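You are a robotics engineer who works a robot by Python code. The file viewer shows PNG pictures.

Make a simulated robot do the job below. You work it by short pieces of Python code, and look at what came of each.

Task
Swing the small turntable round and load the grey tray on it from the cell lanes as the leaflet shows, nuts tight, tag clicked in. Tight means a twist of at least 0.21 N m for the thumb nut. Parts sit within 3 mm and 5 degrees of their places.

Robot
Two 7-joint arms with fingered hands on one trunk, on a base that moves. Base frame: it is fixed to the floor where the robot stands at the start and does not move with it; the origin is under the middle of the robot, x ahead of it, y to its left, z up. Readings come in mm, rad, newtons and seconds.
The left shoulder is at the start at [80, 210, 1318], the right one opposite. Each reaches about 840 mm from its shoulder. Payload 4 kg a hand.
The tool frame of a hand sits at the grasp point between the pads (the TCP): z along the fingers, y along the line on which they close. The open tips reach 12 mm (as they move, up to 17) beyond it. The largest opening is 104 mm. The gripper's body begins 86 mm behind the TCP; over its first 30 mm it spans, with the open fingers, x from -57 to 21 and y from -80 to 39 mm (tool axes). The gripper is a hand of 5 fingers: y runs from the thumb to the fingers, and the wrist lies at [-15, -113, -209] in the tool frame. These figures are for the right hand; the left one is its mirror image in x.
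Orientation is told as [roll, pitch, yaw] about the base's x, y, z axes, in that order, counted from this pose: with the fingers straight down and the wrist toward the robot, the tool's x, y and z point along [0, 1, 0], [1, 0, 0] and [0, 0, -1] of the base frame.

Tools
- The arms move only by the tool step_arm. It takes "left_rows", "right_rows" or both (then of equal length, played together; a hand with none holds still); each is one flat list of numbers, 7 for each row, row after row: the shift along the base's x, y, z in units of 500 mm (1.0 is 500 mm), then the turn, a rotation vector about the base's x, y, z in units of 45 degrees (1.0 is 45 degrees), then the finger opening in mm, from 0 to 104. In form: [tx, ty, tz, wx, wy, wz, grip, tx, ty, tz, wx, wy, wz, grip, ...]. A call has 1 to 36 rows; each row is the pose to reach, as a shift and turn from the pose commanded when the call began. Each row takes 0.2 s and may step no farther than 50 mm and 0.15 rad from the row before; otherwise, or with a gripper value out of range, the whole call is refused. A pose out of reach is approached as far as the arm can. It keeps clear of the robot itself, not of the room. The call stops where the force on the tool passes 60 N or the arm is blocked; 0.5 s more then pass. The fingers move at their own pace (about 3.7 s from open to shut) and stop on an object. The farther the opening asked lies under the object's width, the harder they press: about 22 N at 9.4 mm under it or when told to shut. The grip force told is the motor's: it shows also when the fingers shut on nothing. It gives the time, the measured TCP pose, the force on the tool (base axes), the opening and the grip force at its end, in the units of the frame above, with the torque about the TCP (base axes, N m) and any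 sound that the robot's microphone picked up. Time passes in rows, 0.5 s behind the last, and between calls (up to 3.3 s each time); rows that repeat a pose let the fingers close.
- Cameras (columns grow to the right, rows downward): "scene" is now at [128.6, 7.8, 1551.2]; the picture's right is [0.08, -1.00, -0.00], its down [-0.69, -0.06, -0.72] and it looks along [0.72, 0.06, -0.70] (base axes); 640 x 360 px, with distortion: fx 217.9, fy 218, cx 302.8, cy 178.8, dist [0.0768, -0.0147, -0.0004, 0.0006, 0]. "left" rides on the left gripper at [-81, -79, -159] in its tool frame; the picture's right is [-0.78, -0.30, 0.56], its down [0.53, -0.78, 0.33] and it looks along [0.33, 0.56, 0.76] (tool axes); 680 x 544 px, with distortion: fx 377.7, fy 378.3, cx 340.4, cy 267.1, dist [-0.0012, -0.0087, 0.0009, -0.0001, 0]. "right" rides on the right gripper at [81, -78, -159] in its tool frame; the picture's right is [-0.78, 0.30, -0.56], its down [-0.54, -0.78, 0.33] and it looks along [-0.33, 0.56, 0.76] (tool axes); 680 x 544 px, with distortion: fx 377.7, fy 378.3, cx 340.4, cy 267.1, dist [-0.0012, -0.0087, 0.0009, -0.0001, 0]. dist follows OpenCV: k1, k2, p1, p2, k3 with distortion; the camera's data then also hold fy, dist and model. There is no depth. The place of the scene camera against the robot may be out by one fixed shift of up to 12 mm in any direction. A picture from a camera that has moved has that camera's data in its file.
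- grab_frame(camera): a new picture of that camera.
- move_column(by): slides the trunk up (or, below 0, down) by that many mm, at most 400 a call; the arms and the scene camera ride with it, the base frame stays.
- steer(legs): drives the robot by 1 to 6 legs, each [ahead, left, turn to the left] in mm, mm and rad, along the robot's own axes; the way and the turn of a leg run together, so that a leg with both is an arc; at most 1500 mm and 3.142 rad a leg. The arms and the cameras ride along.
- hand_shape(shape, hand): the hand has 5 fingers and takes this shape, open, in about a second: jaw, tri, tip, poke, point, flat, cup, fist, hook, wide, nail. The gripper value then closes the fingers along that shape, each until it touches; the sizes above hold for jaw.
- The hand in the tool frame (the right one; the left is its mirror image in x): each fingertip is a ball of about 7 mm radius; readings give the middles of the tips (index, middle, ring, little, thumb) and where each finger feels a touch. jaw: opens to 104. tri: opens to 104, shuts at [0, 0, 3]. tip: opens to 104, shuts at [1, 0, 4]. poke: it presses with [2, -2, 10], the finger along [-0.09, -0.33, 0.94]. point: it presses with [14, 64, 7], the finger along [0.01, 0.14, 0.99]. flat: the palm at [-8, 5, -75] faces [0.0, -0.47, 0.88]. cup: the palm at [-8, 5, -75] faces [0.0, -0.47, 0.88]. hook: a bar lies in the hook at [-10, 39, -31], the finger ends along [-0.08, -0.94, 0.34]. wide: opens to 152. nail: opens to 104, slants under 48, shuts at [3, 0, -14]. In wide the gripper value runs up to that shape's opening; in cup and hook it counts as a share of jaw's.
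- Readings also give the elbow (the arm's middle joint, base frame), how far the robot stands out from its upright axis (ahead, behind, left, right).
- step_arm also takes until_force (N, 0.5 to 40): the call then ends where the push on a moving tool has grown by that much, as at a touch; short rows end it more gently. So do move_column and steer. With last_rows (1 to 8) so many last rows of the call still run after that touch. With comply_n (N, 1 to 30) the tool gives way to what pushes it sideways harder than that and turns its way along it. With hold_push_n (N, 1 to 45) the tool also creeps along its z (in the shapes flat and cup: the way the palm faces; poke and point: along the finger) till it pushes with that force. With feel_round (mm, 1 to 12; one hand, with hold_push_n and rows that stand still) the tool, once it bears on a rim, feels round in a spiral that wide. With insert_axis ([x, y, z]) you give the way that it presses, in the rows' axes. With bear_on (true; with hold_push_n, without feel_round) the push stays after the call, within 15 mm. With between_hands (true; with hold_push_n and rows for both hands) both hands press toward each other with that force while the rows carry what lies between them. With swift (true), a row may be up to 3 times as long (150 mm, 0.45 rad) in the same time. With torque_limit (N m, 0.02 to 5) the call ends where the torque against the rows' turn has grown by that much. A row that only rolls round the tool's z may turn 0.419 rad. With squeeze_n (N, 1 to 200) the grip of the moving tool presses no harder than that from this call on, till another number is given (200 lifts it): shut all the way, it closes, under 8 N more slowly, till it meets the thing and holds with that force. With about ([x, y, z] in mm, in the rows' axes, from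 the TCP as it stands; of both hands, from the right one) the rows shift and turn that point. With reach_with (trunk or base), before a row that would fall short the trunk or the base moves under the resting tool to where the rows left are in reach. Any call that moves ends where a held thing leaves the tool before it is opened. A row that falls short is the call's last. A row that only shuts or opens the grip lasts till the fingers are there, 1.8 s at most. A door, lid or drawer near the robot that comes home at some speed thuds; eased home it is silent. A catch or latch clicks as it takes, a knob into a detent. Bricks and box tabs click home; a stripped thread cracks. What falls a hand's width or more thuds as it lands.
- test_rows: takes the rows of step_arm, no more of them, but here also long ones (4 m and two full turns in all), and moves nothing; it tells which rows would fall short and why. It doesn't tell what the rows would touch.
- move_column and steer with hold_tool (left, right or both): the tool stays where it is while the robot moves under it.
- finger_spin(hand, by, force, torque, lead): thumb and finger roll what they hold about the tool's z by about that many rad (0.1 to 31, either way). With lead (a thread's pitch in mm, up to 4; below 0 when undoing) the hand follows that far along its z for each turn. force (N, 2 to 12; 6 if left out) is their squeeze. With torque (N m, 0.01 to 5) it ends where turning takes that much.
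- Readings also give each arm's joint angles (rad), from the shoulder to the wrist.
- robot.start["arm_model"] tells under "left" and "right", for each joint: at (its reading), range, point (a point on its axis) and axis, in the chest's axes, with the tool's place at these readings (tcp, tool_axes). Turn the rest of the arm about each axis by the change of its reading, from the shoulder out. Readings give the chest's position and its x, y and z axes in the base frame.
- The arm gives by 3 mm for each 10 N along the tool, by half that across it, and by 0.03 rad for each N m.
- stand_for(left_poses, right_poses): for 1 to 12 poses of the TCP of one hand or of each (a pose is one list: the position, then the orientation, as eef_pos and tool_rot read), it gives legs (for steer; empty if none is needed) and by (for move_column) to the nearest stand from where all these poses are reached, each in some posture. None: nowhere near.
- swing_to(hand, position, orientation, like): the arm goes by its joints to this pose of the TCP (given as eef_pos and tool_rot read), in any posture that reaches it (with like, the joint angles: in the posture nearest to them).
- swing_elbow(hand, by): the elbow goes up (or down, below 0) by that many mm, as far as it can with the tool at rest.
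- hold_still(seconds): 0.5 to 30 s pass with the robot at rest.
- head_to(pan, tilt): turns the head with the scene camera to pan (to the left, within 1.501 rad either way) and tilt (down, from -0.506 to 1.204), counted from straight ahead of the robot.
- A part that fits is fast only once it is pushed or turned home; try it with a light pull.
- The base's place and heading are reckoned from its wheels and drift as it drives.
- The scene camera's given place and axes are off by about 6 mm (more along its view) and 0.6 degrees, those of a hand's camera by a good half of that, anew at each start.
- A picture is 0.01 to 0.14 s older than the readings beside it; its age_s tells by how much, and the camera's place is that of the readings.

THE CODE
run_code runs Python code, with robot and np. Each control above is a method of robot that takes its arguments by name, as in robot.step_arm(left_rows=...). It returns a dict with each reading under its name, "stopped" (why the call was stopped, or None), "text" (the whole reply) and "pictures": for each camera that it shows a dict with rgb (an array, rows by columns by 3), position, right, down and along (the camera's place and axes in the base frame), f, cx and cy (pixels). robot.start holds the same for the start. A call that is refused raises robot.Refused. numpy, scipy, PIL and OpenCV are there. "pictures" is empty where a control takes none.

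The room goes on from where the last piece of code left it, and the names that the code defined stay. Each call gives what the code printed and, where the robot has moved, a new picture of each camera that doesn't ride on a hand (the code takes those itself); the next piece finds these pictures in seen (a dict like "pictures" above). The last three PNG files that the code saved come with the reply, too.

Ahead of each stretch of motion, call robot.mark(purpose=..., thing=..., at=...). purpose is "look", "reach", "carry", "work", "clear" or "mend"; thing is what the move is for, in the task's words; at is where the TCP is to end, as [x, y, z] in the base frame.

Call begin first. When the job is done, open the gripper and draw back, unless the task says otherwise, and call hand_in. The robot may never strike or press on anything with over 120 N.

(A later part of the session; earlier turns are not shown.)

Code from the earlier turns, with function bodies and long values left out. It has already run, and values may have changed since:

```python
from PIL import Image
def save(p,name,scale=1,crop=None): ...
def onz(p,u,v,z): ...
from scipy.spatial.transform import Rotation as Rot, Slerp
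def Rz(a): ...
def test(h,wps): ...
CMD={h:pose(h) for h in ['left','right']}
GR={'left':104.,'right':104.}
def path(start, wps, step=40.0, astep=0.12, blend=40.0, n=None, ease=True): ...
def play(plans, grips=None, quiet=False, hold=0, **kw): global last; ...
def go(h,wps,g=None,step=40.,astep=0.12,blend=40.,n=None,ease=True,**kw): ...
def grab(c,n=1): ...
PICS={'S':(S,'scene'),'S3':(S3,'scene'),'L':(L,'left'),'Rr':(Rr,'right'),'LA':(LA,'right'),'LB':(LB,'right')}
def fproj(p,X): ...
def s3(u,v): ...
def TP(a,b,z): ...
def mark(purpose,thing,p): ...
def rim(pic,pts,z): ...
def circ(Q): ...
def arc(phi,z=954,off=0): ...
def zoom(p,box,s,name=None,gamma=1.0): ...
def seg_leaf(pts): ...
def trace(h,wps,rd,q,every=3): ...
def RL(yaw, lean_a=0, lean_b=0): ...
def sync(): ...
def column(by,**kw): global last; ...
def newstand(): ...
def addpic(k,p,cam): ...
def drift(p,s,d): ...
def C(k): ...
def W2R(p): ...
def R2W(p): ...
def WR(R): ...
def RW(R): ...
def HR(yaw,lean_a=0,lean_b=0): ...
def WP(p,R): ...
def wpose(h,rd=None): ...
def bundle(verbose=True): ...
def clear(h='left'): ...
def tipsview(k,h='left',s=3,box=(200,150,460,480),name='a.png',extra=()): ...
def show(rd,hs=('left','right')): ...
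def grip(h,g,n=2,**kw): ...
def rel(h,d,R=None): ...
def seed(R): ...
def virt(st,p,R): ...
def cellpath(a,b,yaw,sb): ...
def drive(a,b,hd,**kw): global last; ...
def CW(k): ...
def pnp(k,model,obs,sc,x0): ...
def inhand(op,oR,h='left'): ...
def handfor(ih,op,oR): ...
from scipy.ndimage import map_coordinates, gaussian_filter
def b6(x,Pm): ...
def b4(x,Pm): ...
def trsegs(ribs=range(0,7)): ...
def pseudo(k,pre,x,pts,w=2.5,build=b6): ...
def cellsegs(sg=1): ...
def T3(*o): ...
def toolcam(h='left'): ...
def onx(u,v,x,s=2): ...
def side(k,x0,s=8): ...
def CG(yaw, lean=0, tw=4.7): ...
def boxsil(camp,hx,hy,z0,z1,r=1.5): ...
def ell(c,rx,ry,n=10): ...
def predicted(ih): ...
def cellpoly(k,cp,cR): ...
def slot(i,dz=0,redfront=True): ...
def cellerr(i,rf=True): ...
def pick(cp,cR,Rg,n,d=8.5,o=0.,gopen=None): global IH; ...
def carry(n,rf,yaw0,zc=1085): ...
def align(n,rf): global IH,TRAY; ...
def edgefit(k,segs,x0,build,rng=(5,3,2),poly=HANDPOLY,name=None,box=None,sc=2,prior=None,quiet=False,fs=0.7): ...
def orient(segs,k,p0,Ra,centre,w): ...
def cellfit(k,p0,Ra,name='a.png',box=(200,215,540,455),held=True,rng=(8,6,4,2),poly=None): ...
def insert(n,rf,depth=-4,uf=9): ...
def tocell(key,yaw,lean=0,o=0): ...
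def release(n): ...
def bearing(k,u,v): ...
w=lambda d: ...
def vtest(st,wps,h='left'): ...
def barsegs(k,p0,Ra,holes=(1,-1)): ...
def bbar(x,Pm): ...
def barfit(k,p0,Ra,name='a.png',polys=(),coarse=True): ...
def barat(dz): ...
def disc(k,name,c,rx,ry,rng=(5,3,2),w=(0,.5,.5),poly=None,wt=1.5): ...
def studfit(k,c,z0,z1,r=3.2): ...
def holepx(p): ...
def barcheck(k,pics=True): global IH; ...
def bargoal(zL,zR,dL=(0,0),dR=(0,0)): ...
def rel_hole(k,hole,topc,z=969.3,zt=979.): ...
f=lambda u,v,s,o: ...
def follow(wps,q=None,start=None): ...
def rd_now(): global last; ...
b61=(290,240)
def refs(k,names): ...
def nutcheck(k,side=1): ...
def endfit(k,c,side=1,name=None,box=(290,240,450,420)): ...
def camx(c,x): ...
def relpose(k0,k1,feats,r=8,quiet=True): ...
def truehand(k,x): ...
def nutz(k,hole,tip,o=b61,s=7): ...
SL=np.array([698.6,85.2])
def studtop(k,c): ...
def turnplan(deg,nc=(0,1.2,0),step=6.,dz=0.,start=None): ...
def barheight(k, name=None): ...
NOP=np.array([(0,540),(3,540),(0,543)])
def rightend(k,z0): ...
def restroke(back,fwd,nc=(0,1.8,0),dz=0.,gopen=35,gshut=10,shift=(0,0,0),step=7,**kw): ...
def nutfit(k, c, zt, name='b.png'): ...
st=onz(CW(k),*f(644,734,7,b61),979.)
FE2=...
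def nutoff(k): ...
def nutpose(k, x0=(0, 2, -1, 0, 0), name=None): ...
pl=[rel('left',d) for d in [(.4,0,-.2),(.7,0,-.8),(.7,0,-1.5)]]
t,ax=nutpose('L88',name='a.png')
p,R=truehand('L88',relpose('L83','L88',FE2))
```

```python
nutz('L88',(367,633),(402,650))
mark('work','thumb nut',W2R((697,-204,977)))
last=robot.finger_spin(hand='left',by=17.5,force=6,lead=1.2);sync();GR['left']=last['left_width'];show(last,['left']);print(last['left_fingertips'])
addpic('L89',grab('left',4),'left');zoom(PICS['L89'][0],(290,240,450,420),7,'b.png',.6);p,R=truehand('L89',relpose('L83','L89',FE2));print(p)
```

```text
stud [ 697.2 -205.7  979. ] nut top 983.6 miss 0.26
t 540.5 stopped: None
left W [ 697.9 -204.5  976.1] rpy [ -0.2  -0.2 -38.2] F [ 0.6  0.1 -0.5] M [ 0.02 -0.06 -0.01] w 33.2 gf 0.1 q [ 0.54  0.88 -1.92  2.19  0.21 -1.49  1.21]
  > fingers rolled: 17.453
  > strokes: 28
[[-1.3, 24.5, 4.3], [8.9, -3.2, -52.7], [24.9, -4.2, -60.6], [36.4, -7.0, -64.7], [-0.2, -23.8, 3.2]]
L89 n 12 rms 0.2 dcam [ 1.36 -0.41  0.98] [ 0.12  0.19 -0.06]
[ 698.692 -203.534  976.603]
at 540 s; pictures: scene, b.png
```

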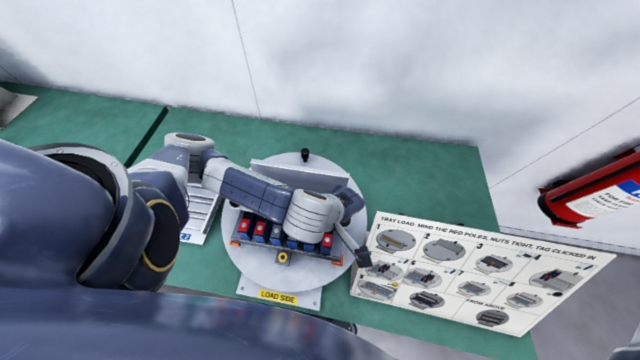

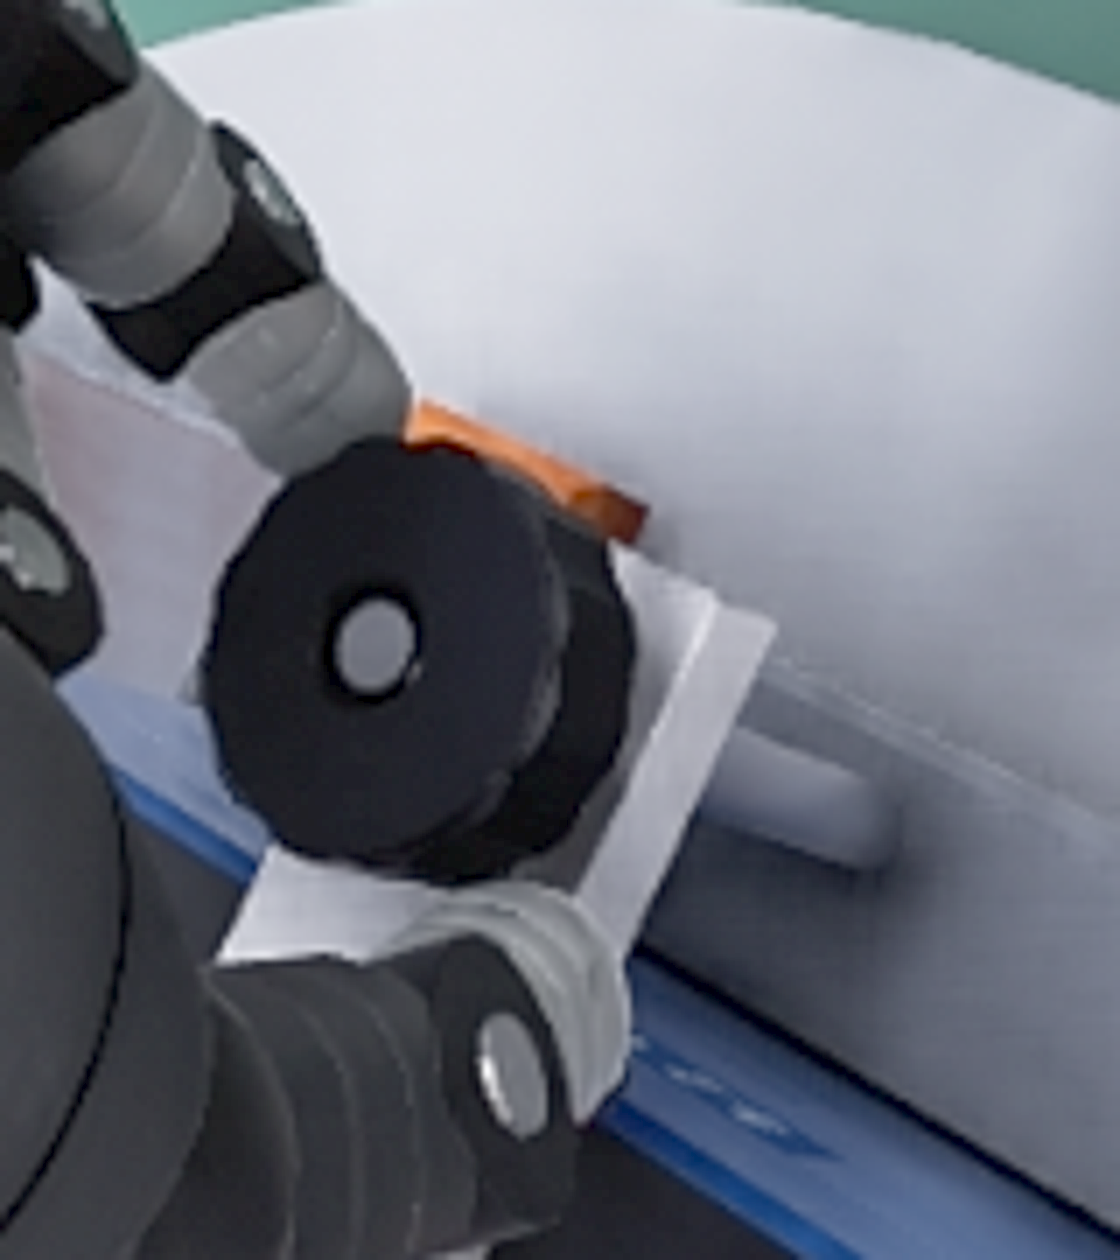

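```python
nutz('L89',(373,644),(376,645))
last=robot.finger_spin(hand='left',by=8.2,force=6,lead=0.1);sync();GR['left']=last['left_width'];show(last,['left']);print(last['left_fingertips'])
addpic('L90',grab('left',4),'left');zoom(PICS['L90'][0],(290,240,450,420),7,'b.png',.6);p,R=truehand('L90',relpose('L83','L90',FE2));print(p)
```

```text
stud [ 696.6 -204.9  979. ] nut top 979.4 miss 0.02
t 569.1 stopped: it turns too hard, or the strokes slip, at about 0.17 N m
left W [ 698.5 -202.   967.5] rpy [ -0.3   0.2 -77.2] F [0.1 0.1 0. ] M [-0.01 -0.01  0.01] w 34.2 gf 0.1 q [ 0.67  1.21 -2.    2.1   0.73 -0.83  0.53]
  > left_mean force: [1.0, -0.81, 0.8]
  > right_mean force: [0.03, -0.01, -0.19]
  > fingers rolled: 3.944
  > strokes: 7
  > stopped: it turns too hard, or the strokes slip, at about 0.17 N m
[[0.0, 26.2, 4.1], [9.2, -4.1, -47.9], [24.9, -7.2, -54.9], [36.0, -8.1, -61.6], [0.5, -26.5, 3.8]]
Traceback (most recent call last):
  File "code142", line 3, in <module>
    addpic('L90',grab('left',4),'left');zoom(PICS['L90'][0],(290,240,450,420),7,'b.png',.6);p,R=truehand('L90',relpose('L83','L90',FE2));print(p)
                                                                                                               ~~~~~~~^^^^^^^^^^^^^^^^^
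  File "code116", line 19, in relpose
    s=least_squares(lambda x:np.r_[(fproj(camx(c1,x),Ps)-U).ravel()/.2,x[:3]/2,x[3:]/.004],np.zeros(6),loss='soft_l1',x_scale=[1,1,1,.003,.003,.003])
  File "code116", line 19, in <lambda>
    s=least_squares(lambda x:np.r_[(fproj(camx(c1,x),Ps)-U).ravel()/.2,x[:3]/2,x[3:]/.004],np.zeros(6),loss='soft_l1',x_scale=[1,1,1,.003,.003,.003])
                                    ~~~~~^^^^^^^^^^^^^^^
  File "code8", line 21, in fproj
    Xc=(np.atleast_2d(X)-p['position'])@np.array([p['right'],p['down'],p['along']]).T
        ~~~~~~~~~~~~~~~~^~~~~~~~~~~~~~
ValueError: operands could not be broadcast together with shapes (1,0) (3,)
at 569 s; pictures: scene, b.png
```

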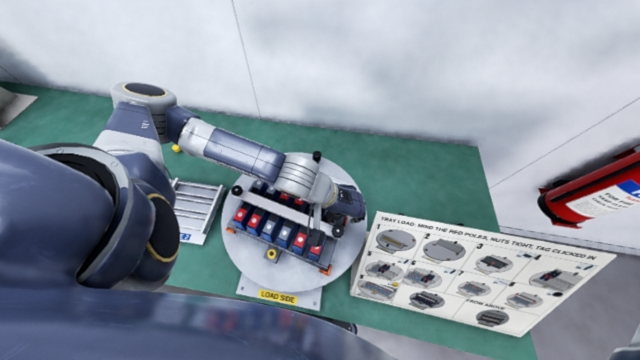

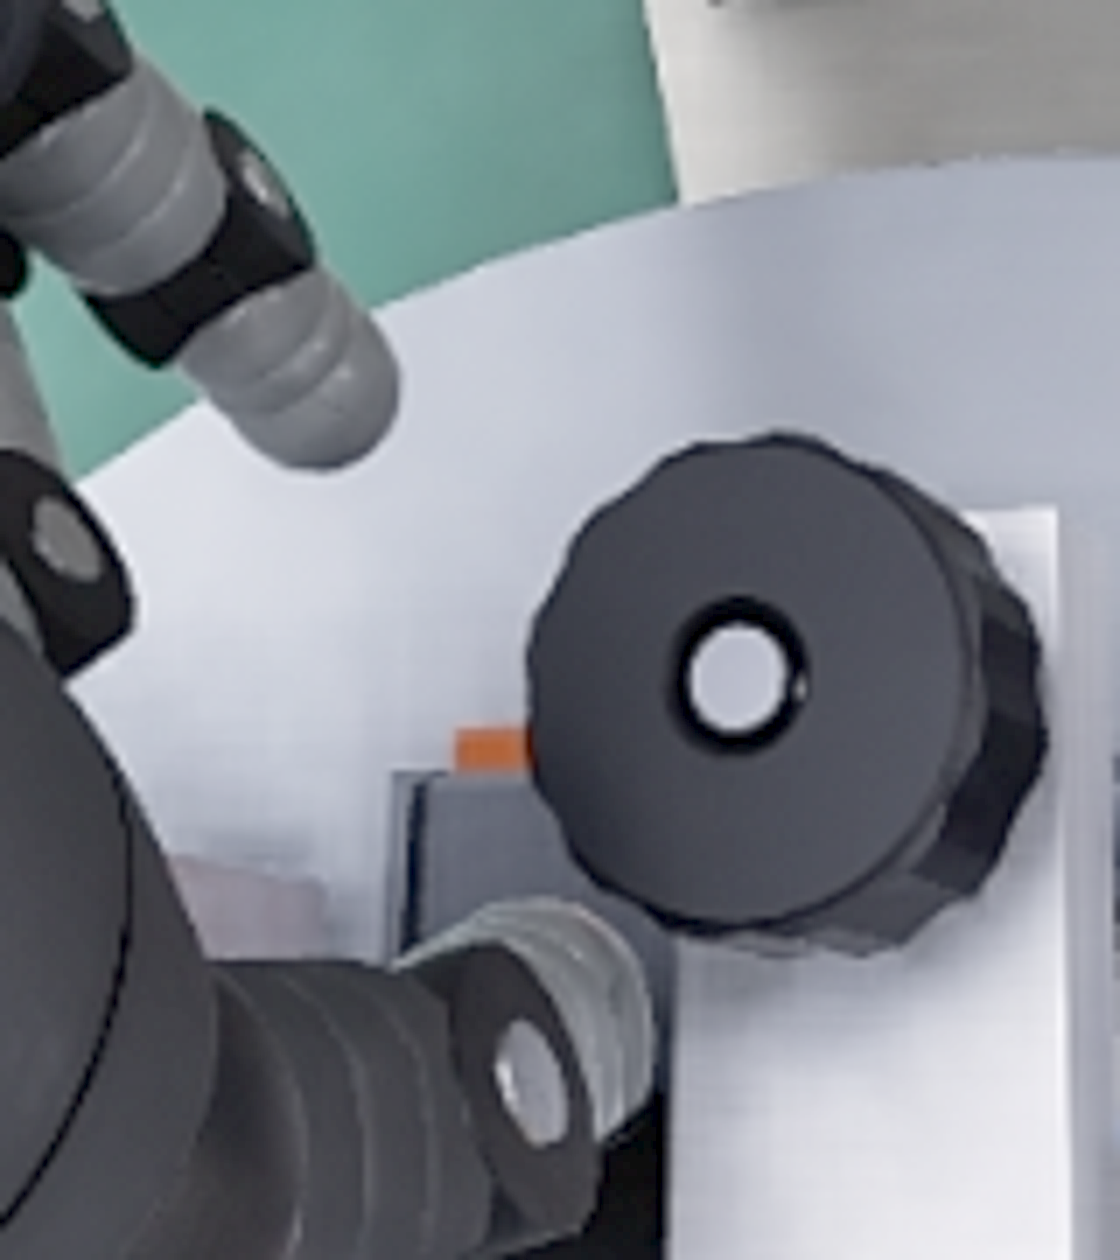

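```python
print(last['text'])
addpic('S90',grab('scene',10),'scene');zoom(PICS['S90'][0],(200,130,440,320),6,'c.png');save(PICS['L90'][0],'l.png',2)
nutz('L90',(742,676),(738,679))
s=onz(CW('L90'),*f(738,679,7,b61),979.);TC=np.array([748,-60.5]);a0=np.arctan2(*(st[:2]-TC)[::-1]);a1=np.arctan2(*(s[:2]-TC)[::-1]);print(np.degrees(a1-a0),np.linalg.norm(st[:2]-TC),np.linalg.norm(s[:2]-TC))
hp,hR=wpose('left');print([(hp+hR@np.array(t)).round(1) for t in last['left_fingertips']])
```

```text
t: 569.1
left_eef_pos: [626.0, -379.7, 967.5]
left_tool_rot: [-0.005, 0.004, -1.626]
left_wrist_force: [0.1, 0.1, 0.0]
left_mean force: [1.0, -0.81, 0.8]
left_ft_torque: [-0.01, -0.01, 0.01]
left_width: 34.2
left_grip_force: 0.1
left_shape: tip
left_fingertips: [[0.0, 26.2, 4.1], [9.2, -4.1, -47.9], [24.9, -7.2, -54.9], [36.0, -8.1, -61.6], [0.5, -26.5, 3.8]]
left_joint angles: [0.672, 1.208, -1.997, 2.105, 0.73, -0.834, 0.529]
left_elbow: [790.5, -6.2, 1212.8]
right_eef_pos: [602.4, -1084.1, 1137.8]
right_tool_rot: [0.003, 0.003, -0.976]
right_wrist_force: [-0.9, -0.7, 0.8]
right_mean force: [0.03, -0.01, -0.19]
right_ft_torque: [-0.01, 0.02, -0.03]
right_width: 0.0
right_grip_force: 0.0
right_shape: point
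right_fingertips: [[14.6, 62.6, 0.2], [-9.2, -7.2, -57.0], [-25.3, -9.8, -62.0], [-36.8, -9.1, -67.4], [17.1, 30.9, -27.2]]
right_joint angles: [0.728, 1.4, 0.157, 0.482, 0.019, -1.255, -0.288]
right_elbow: [440.8, -727.1, 1239.8]
trunk travel left (down, up): [-687.0, 153.0]
robot x, y, heading: [349.2, -234.3, -0.462]
stands out: [674.0, 270.0, 464.0, 716.0]
chest position: [354.2, -238.1, 1310.8]
chest axes: [[0.8963, -0.4433, -0.0027], [0.4434, 0.8963, 0.001], [0.002, -0.0022, 1.0]]
head pan, tilt: [0.353, 1.049]
fingers rolled: 3.944
strokes: 7
stopped: it turns too hard, or the strokes slip, at about 0.17 N m
stud [ 667.1 -191.6  979. ] nut top 978.7 miss 0.26
-12.502293603151351 153.0212760519975 154.07248572469243
[array([ 704.3, -227.6,  963.3]), array([ 706.8, -196.1, 1015.4]), array([ 721.5, -189.6, 1022.3]), array([ 732.1, -186.3, 1029. ]), array([ 693.1, -176.1,  963.8])]
at 569 s; pictures: c.png, l.png
```

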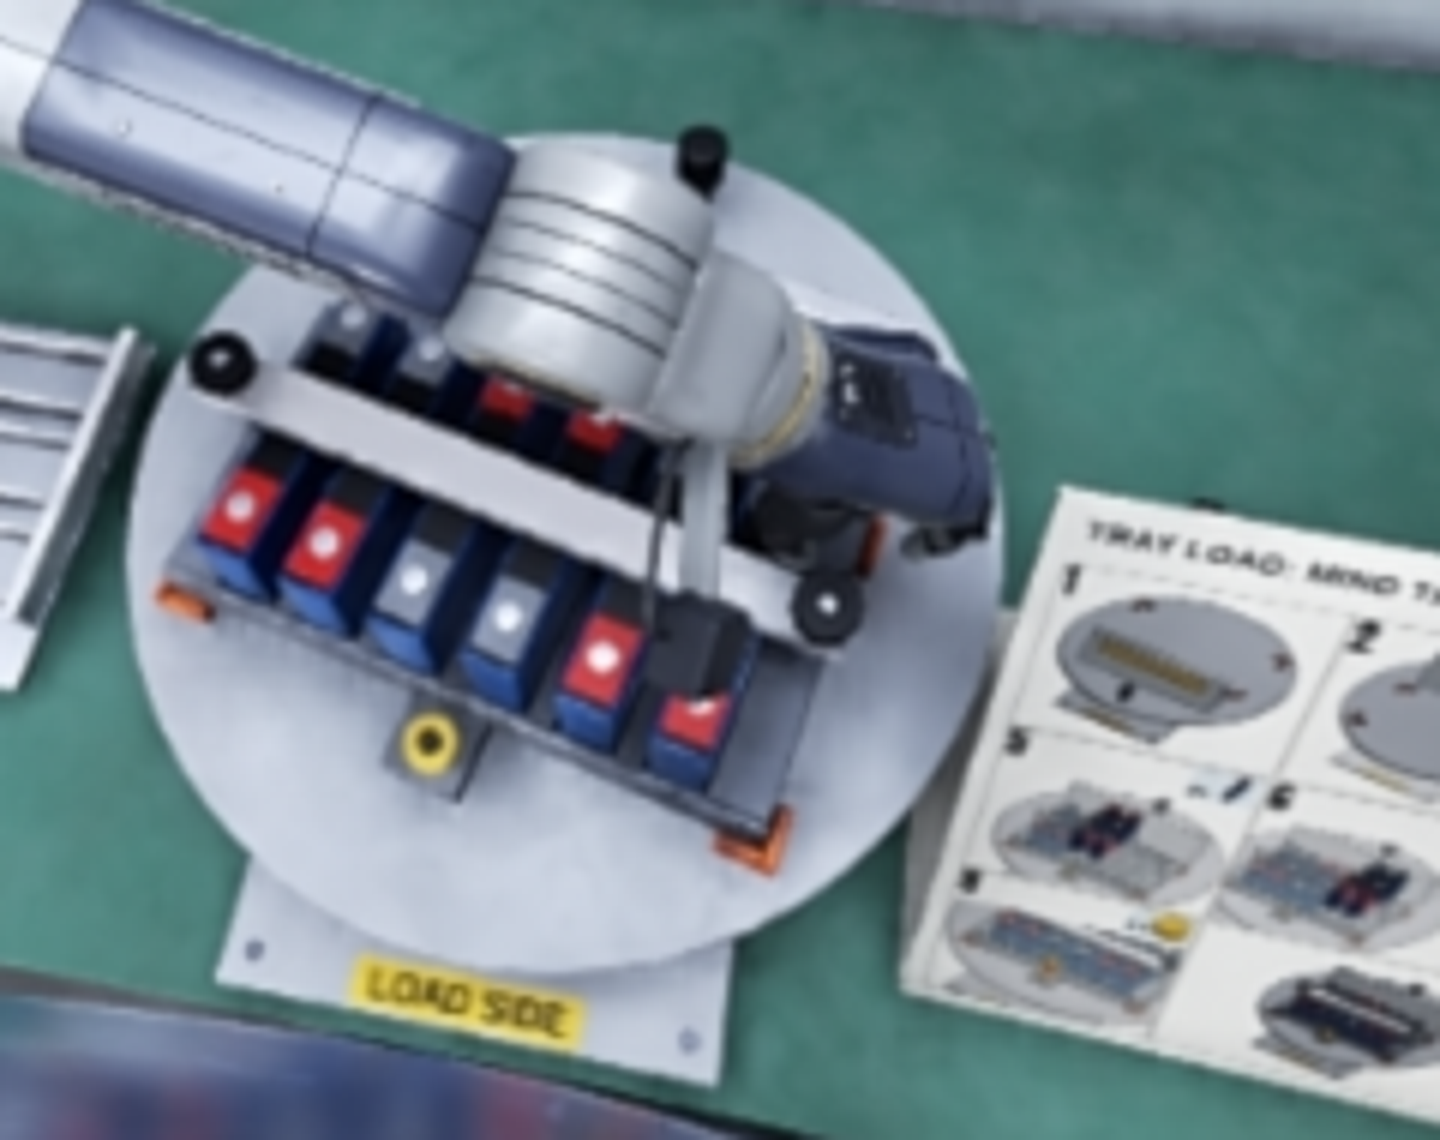

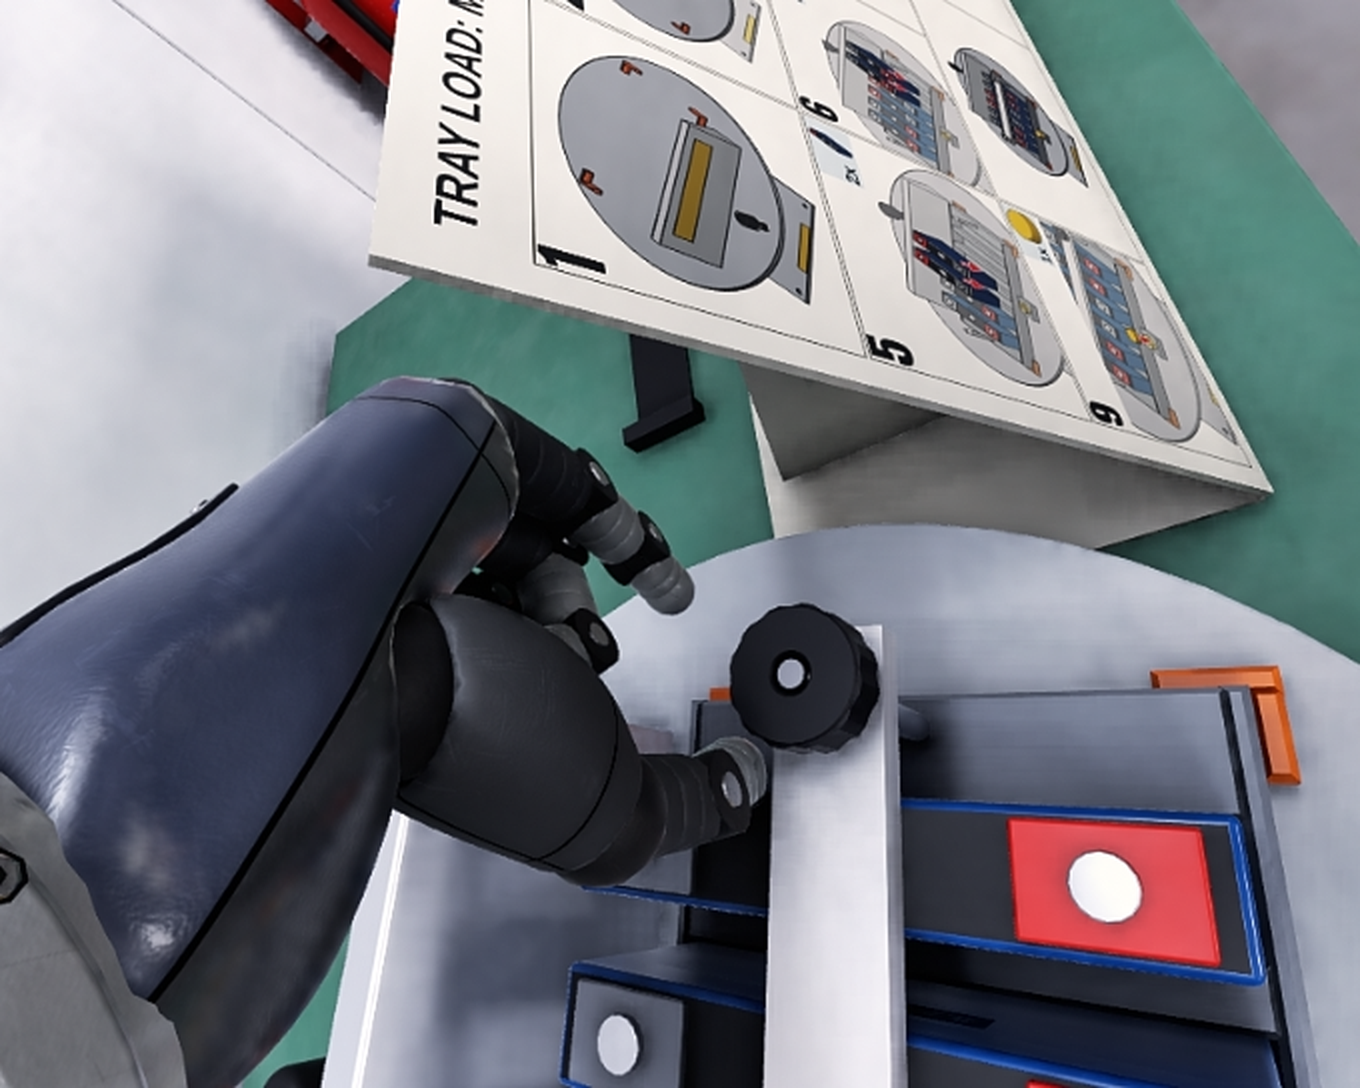

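```python
sync();hp,hR=wpose('left');S2=s[:2].copy();RT=HR(-34)
wps=[WP(hp+[1,1,38],hR),WP((S2[0],S2[1]+5,1010),RT)]
print(test('left',wps+[WP((*S2,976),RT),WP((*st[:2],976),HR(-21.5))]).split('\n')[0],follow(wps+[WP((*S2,976),RT),WP((*st[:2],976),HR(-21.5))],q=np.array(last['left_joint angles'])))
mark('mend','turntable',W2R((*S2,977)))
rd=go('left',wps,g=36,step=14,astep=.13,blend=8)
last=robot.hand_shape(shape='tri',hand='left');GR['left']=104;show(last,['left'])
def studtop(k,c):
    x=disc(k,None,np.r_[c,979.],2.9,2.9,rng=(5,3,2),w=(.33,.33,.33),poly=NOP);s=np.r_[c+x[:2],979.]
    hp,hR=truehand(k,np.zeros(6));t=hR.T@(s-hp);print('stud',s.round(2),'r',(2.9*x[2]).round(2),'in tool',t.round(2));return s,t
addpic('L91',grab('left',4),'left');save(PICS['L91'][0],'l.png',2);s,t=studtop('L91',S2)
for k in ('L73','L74','L75','L76'): studtop(k,SL)
```

```text
every row is in reach (array([ 0.36 ,  0.825, -1.84 ,  2.14 ,  0.149, -1.755,  1.479]), np.float64(0.24), np.float64(0.0))
t 571.5 stopped: None
left W [ 666.7 -187.1 1010.1] rpy [  0.3  -0.2 -33.9] F [-0.3  0.2  0.7] M [-0.02 -0.02  0.04] w 32.7 gf 0.0 q [ 0.41  0.91 -1.88  2.33  0.23 -1.74  1.38]
t 572.4 stopped: None
left W [ 666.8 -187.  1009.9] rpy [  0.3  -0.1 -34.1] F [-0.5  0.2 -0.7] M [ 0.04 -0.02  0.01] w 95.0 gf 0.1 q [ 0.41  0.92 -1.88  2.33  0.23 -1.74  1.38]
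stud [ 667.85 -190.68  979.  ] r 3.03 in tool [-3.6   1.99 30.55]
stud [699.34  85.57 979.  ] r 3.0 in tool [ 1.25  0.96 -3.24]
stud [699.7   86.11 979.  ] r 3.03 in tool [ 1.03  1.92 -2.64]
stud [699.25  88.02 979.  ] r 3.02 in tool [-0.55  0.12 -3.52]
stud [700.13  85.94 979.  ] r 3.04 in tool [ 0.23  0.94 -2.99]
at 574 s; pictures: scene, l.png
```

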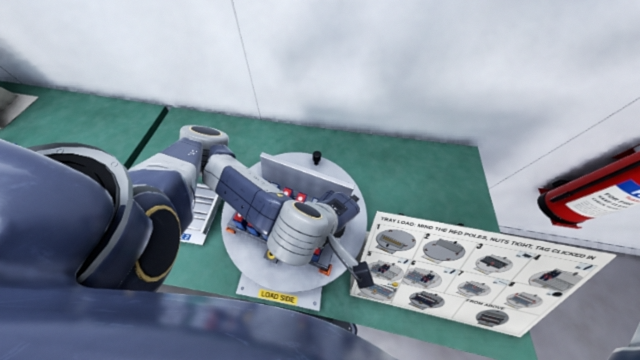

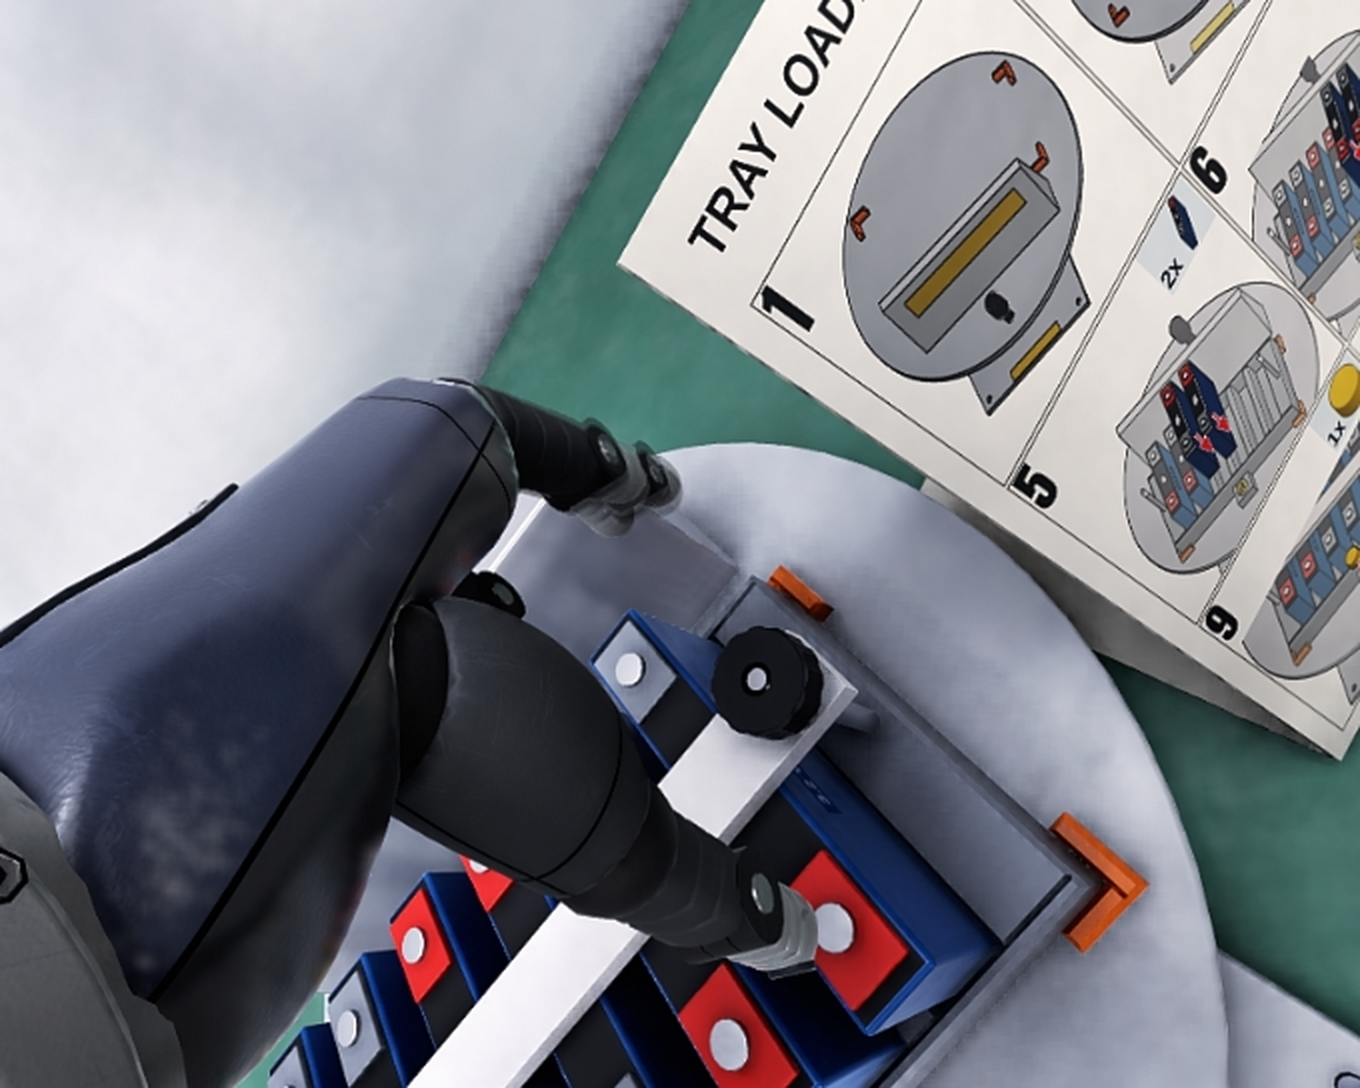

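```python
hp,hR=wpose('left');d=hR@(t-[.4,1.,-2.5])
pl=path(CMD['left'],[rel('left',d*[1,1,.4]),rel('left',d)],step=4,blend=5);print(len(pl))
rd=play({'left':pl},{'left':38});print(last['left_fingertips'],last.get('left_touch'))
addpic('L92',grab('left',4),'left');zoom(PICS['L92'][0],(290,240,450,420),7,'b.png',.7);s,t=studtop('L92',S2)
```

```text
11
t 578.3 stopped: None
left W [ 664.9 -190.8  976.4] rpy [  0.3  -0.1 -34.1] F [ 0.2  0.6 -0.1] M [-0.02  0.04 -0.02] w 38.5 gf 0.1 q [ 0.46  0.89 -2.02  2.26  0.13 -1.64  1.42]
[[-9.3, 26.5, 4.3], [9.4, 26.2, 4.6], [24.9, -7.2, -54.9], [37.1, -7.9, -61.3], [-0.6, -25.7, 2.4]] None
stud [ 667.18 -189.8   979.  ] r 3.05 in tool [-0.39  0.38 -3.73]
at 578 s; pictures: scene, b.png
```

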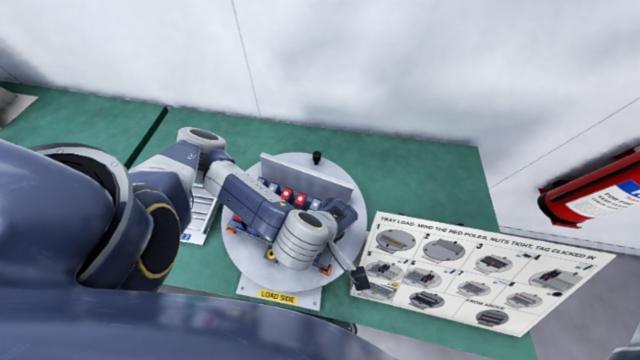

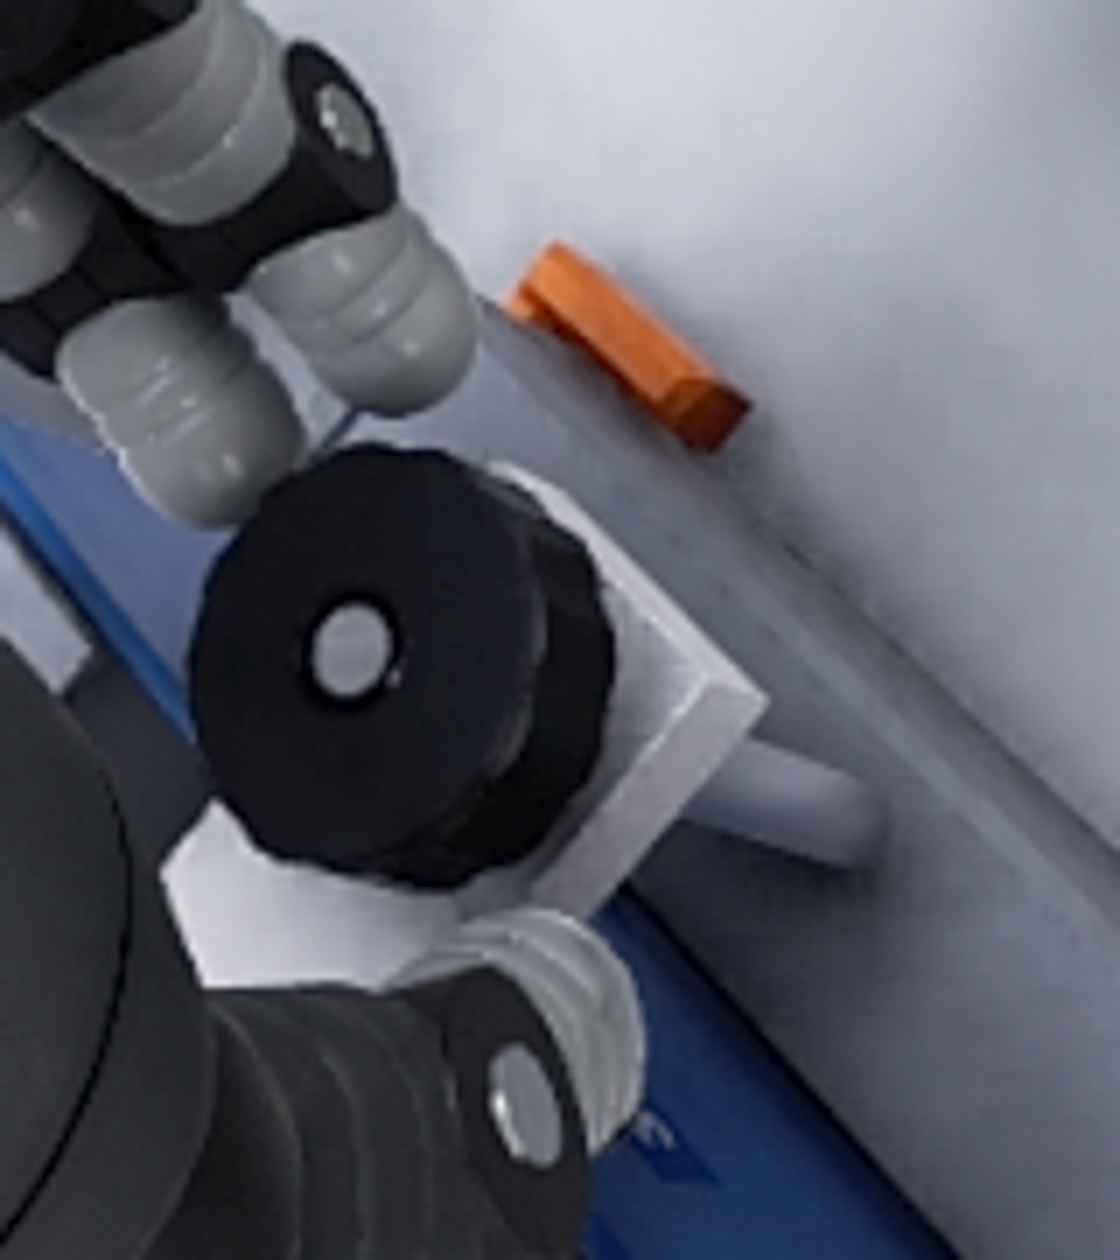

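```python
sc_=np.array([667.3,-190.4]);sg_=np.array([697.2,-205.2]);ang=np.degrees(np.arctan2(*(sg_-TC)[::-1])-np.arctan2(*(sc_-TC)[::-1]));print(ang,np.linalg.norm(sg_-TC),np.linalg.norm(sc_-TC))
def arcplan(deg,n=10):
    v=np.minimum(1,np.minimum(np.arange(1,n+1)/2.5,np.arange(n,0,-1)/4));s_=np.cumsum(v)/v.sum();p0,Ra=CMD['left'];r=np.r_[sc_-TC,0]
    return [(p0+WR(Rz(np.radians(deg*t))@r-r),Rz(np.radians(deg*t))@Ra) for t in s_]
mark('mend','turntable',W2R((*sg_,976)))
rd=play({'left':[CMD['left']]*2+arcplan(ang)},{'left':0},squeeze_n=200,hold=3)
addpic('L93',grab('left',4),'left');zoom(PICS['L93'][0],(290,240,450,420),7,'b.png',.7);s,t=studtop('L93',sg_)
addpic('S93',grab('scene',10),'scene');Image.fromarray(np.hstack([zoom(PICS[k][0],(210,140,380,310),4) for k in ('S80','S93')])).save('c.png')
```

```text
12.505793637783086 153.358175523837 152.9264529111952
t 582.3 stopped: None
left W [ 696.5 -204.6  976.1] rpy [  0.2   0.1 -21.6] F [ 0.2 -1.7  1. ] M [ 0.   -0.07 -0.01] w 21.3 gf 15.1 q [ 0.35  0.82 -1.85  2.14  0.14 -1.76  1.49]
  > left_mean force: [-0.02, -0.9, 0.6]
  > left_touch: [[-6.4, 15.2, 3.5], [5.5, 13.8, 3.8], -, -, [0.5, -13.0, 2.3]]
  > right_mean force: [-0.28, -0.27, 0.1]
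  > heard: click
stud [ 695.43 -206.35  979.  ] r 3.04 in tool [-0.56  0.13 -4.01]
at 582 s; pictures: scene, b.png, c.png
```

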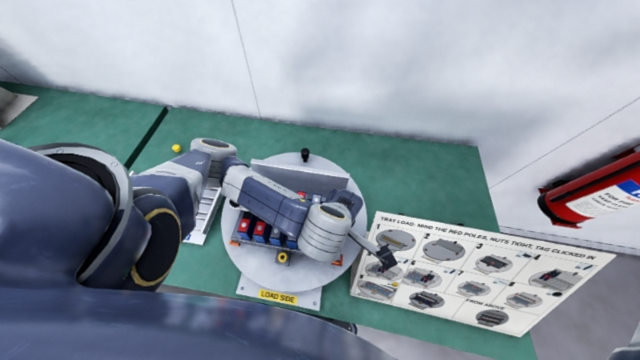

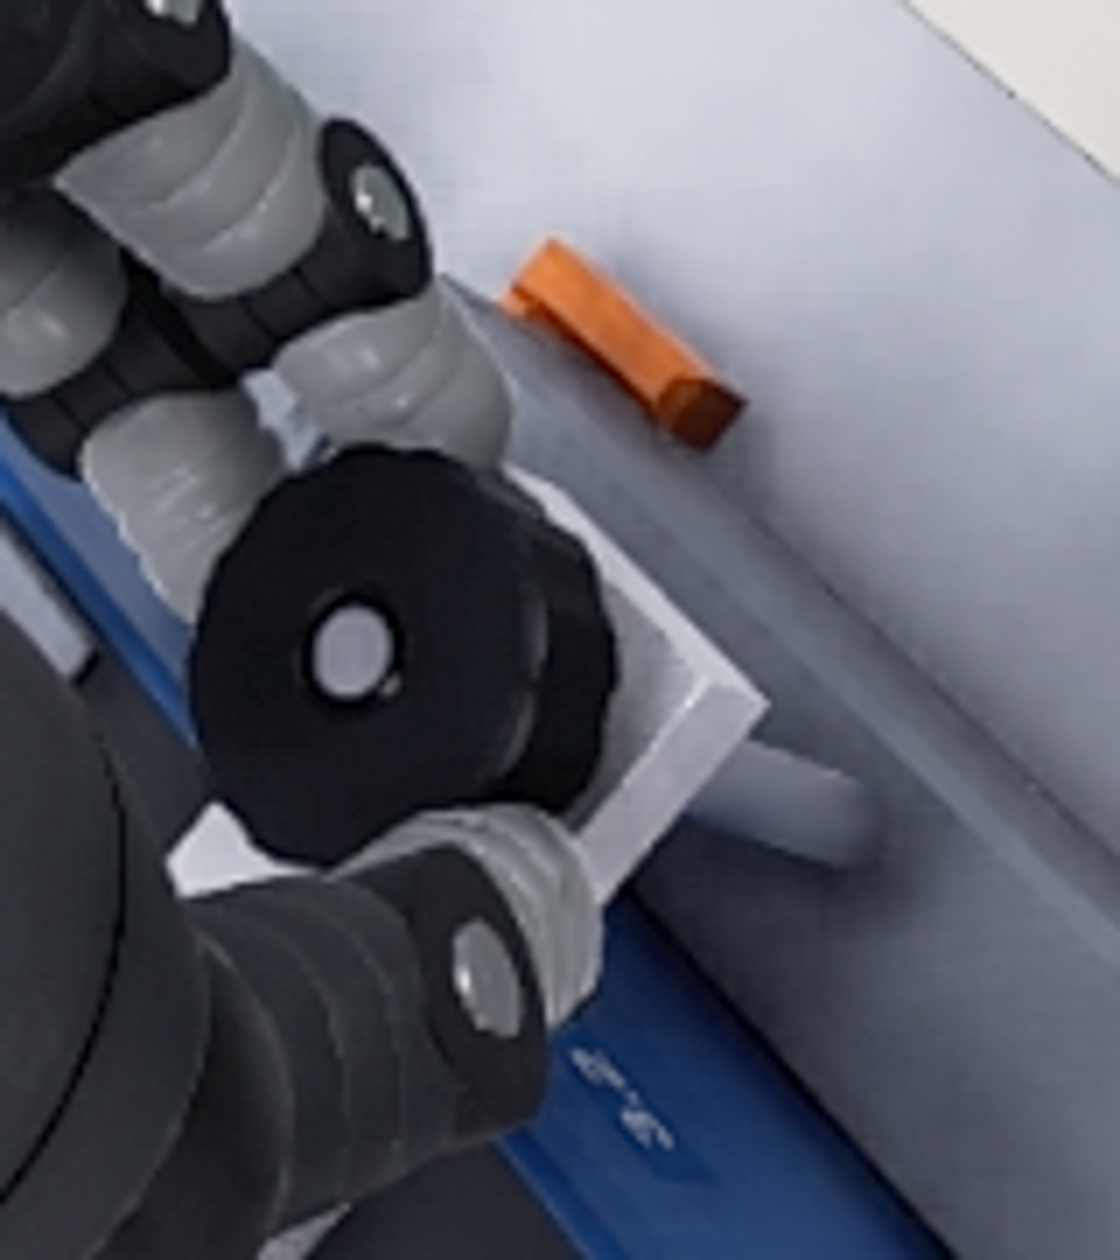

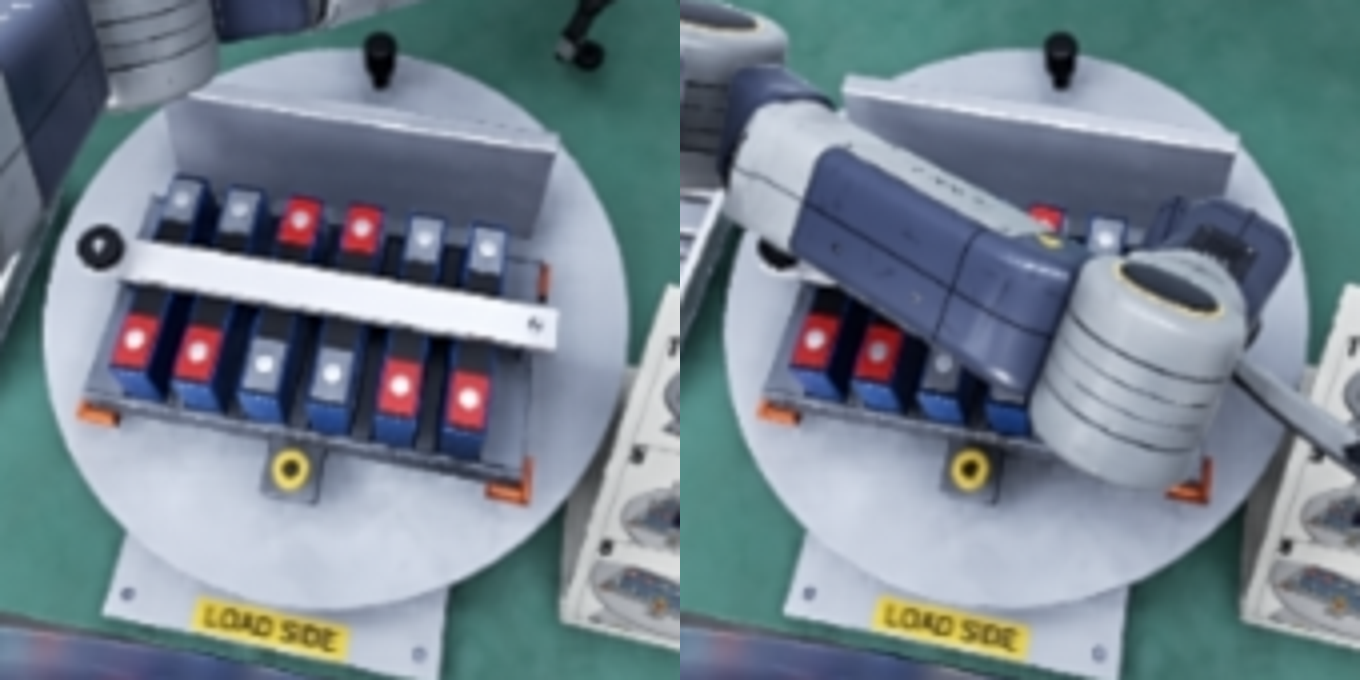

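```python
mark('work','thumb nut',CMD['left'][0])
rd=play({'left':turnplan(-30,nc=(0,.8,0),step=3,dz=-.1)},torque_limit=0.3)
print(last['left_fingertips'])
addpic('L94',grab('left',4),'left');zoom(PICS['L94'][0],(290,240,450,420),7,'b.png',.6);s,t=studtop('L94',sg_)
```

```text
t 585.2 stopped: stopped in row 9 (left hand): the torque grew by the amount asked; the commanded pose is now the measured one
left W [ 696.7 -204.3  976.3] rpy [  0.3  -0.1 -41.7] F [-2.  -0.8 -0.1] M [-0.01 -0.02  0.23] w 19.8 gf 22.5 q [ 0.51  0.97 -1.95  2.2   0.27 -1.44  1.24]
  > left_touch: [[-7.3, 12.5, 4.3], [7.8, 12.1, 3.9], -, -, [-1.6, -14.5, 1.7]]
  > stopped in row 9 (left hand): the torque grew by the amount asked; the commanded pose is now the measured one
[[-9.0, 16.5, 3.9], [10.5, 15.7, 5.1], [25.0, -4.2, -64.3], [37.2, -6.1, -69.7], [-4.4, -17.1, 1.6]]
stud [ 696.59 -206.27  979.  ] r 3.05 in tool [-0.68  0.26 -3.53]
at 585 s; pictures: scene, b.png
```

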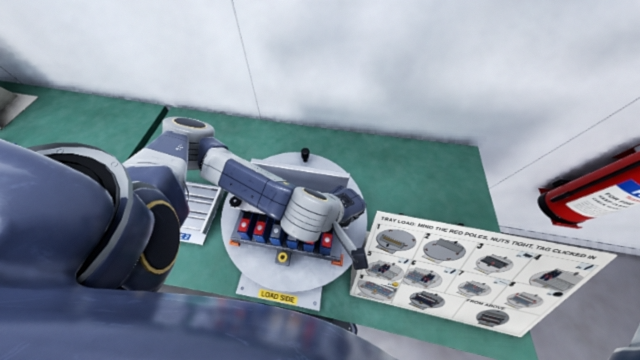

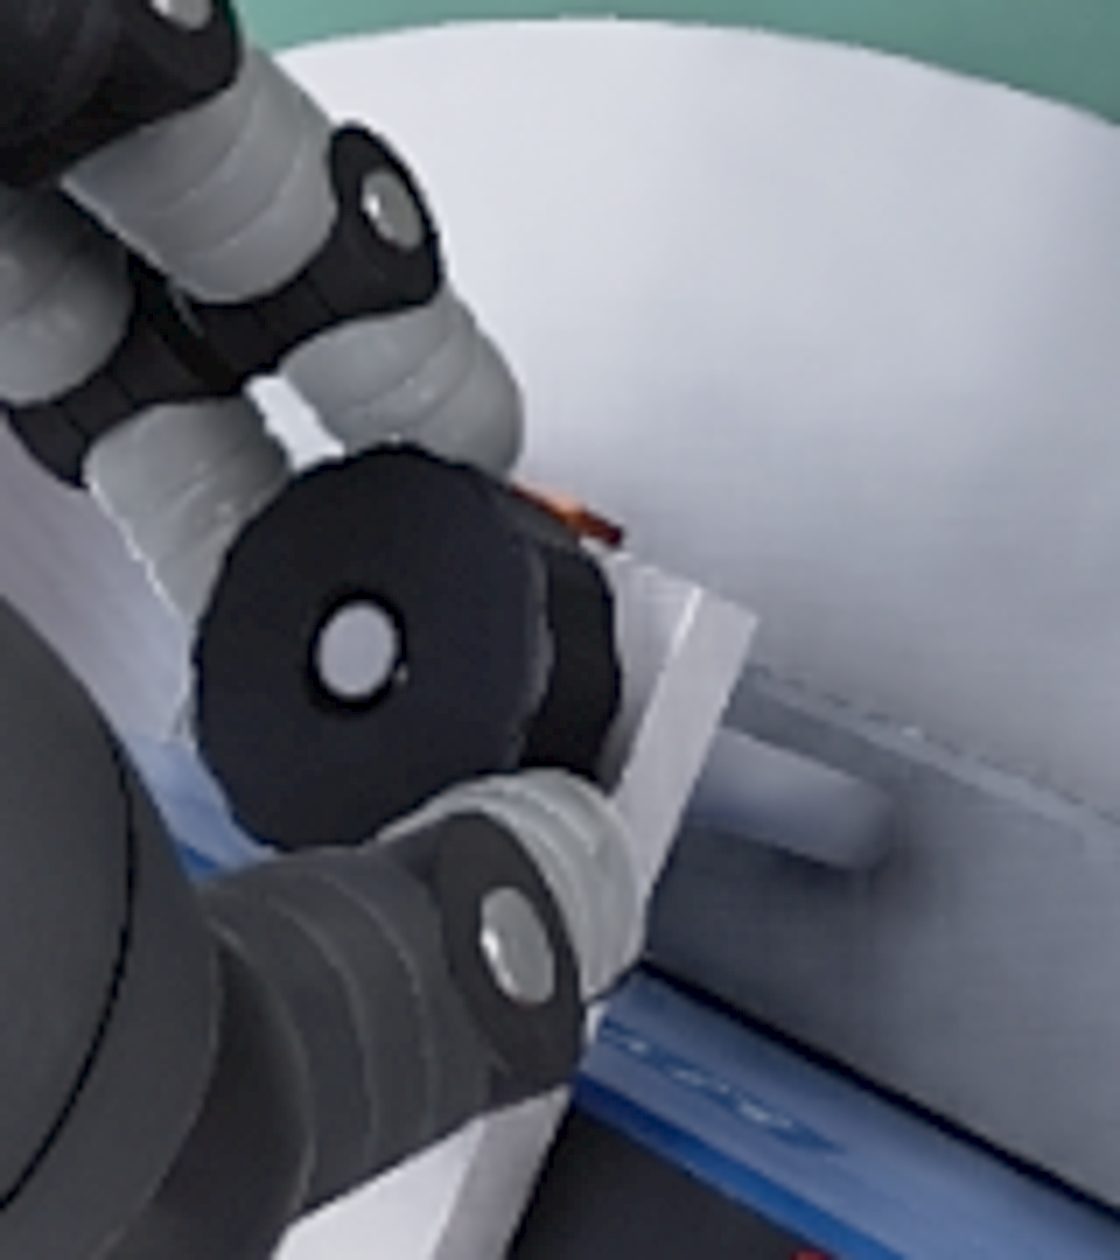

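```python
def lobe(k,c):
    # phase of the nut's 12 lobes in the table frame, from its far outline
    cam=CW(k)['position'];d=np.arctan2(*(c[:2]-cam[:2])[::-1]);I=np.sqrt(PICS[k][0]['rgb'].astype(float).sum(2)+10);th=d+np.radians(np.arange(-75,75.1,1.5));rr=np.arange(13,18,.05);R_=[]
    for t in th:
        u=fproj(CW(k),np.c_[c[0]+rr*np.cos(t),c[1]+rr*np.sin(t),0*rr+977.5]);v=map_coordinates(I,[u[:,1],u[:,0]],order=3);R_.append(rr[np.argmax(np.gradient(v))])
    R_=np.array(R_);out=[]
    for n in (10,12,14):
        A=np.c_[np.ones_like(th),np.cos(th),np.sin(th),np.cos(n*th),np.sin(n*th)];x=np.linalg.lstsq(A,R_,rcond=None)[0];out.append((n,round(float(np.hypot(x[3],x[4])),2),round(float(np.degrees(np.arctan2(x[4],x[3]))/n),1)))
    print(k,out)
for k in ('L93','L94'): lobe(k,studtop(k,sg_)[0])
rd=play({'left':turnplan(-9,nc=(0,.8,0),step=1.5)},torque_limit=0.2)
print(last['left_fingertips'])
addpic('L95',grab('left',4),'left');zoom(PICS['L95'][0],(290,240,450,420),7,'b.png',.6);s,t=studtop('L95',sg_);lobe('L95',s)
```

```text
stud [ 695.43 -206.35  979.  ] r 3.04 in tool [-0.56  0.13 -4.01]
L93 [(10, 0.13, 13.2), (12, 0.13, -11.7), (14, 0.04, 0.7)]
stud [ 696.59 -206.27  979.  ] r 3.05 in tool [-0.68  0.26 -3.53]
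L94 [(10, 0.04, 3.8), (12, 0.25, -14.0), (14, 0.12, -10.0)]
t 587.0 stopped: stopped in row 5 (left hand): the torque grew by the amount asked; the commanded pose is now the measured one
left W [ 696.5 -204.2  976.2] rpy [  0.3  -0.1 -46.8] F [-0.3 -2.4  0.4] M [-0.03 -0.02  0.48] w 19.9 gf 21.7 q [ 0.55  1.01 -1.96  2.2   0.3  -1.35  1.17]
  > left_touch: [[-9.1, 13.0, 3.7], [7.8, 12.0, 2.9], -, -, [-1.7, -13.2, 2.4]]
  > stopped in row 5 (left hand): the torque grew by the amount asked; the commanded pose is now the measured one
[[-9.0, 16.5, 3.9], [10.5, 15.7, 5.1], [25.0, -4.2, -64.3], [37.2, -6.1, -69.7], [-4.4, -17.1, 1.6]]
stud [ 697.38 -204.83  979.  ] r 3.05 in tool [-0.13  0.81 -3.14]
L95 [(10, 0.15, 13.6), (12, 0.31, -12.2), (14, 0.04, -3.2)]
at 587 s; pictures: scene, b.png
```

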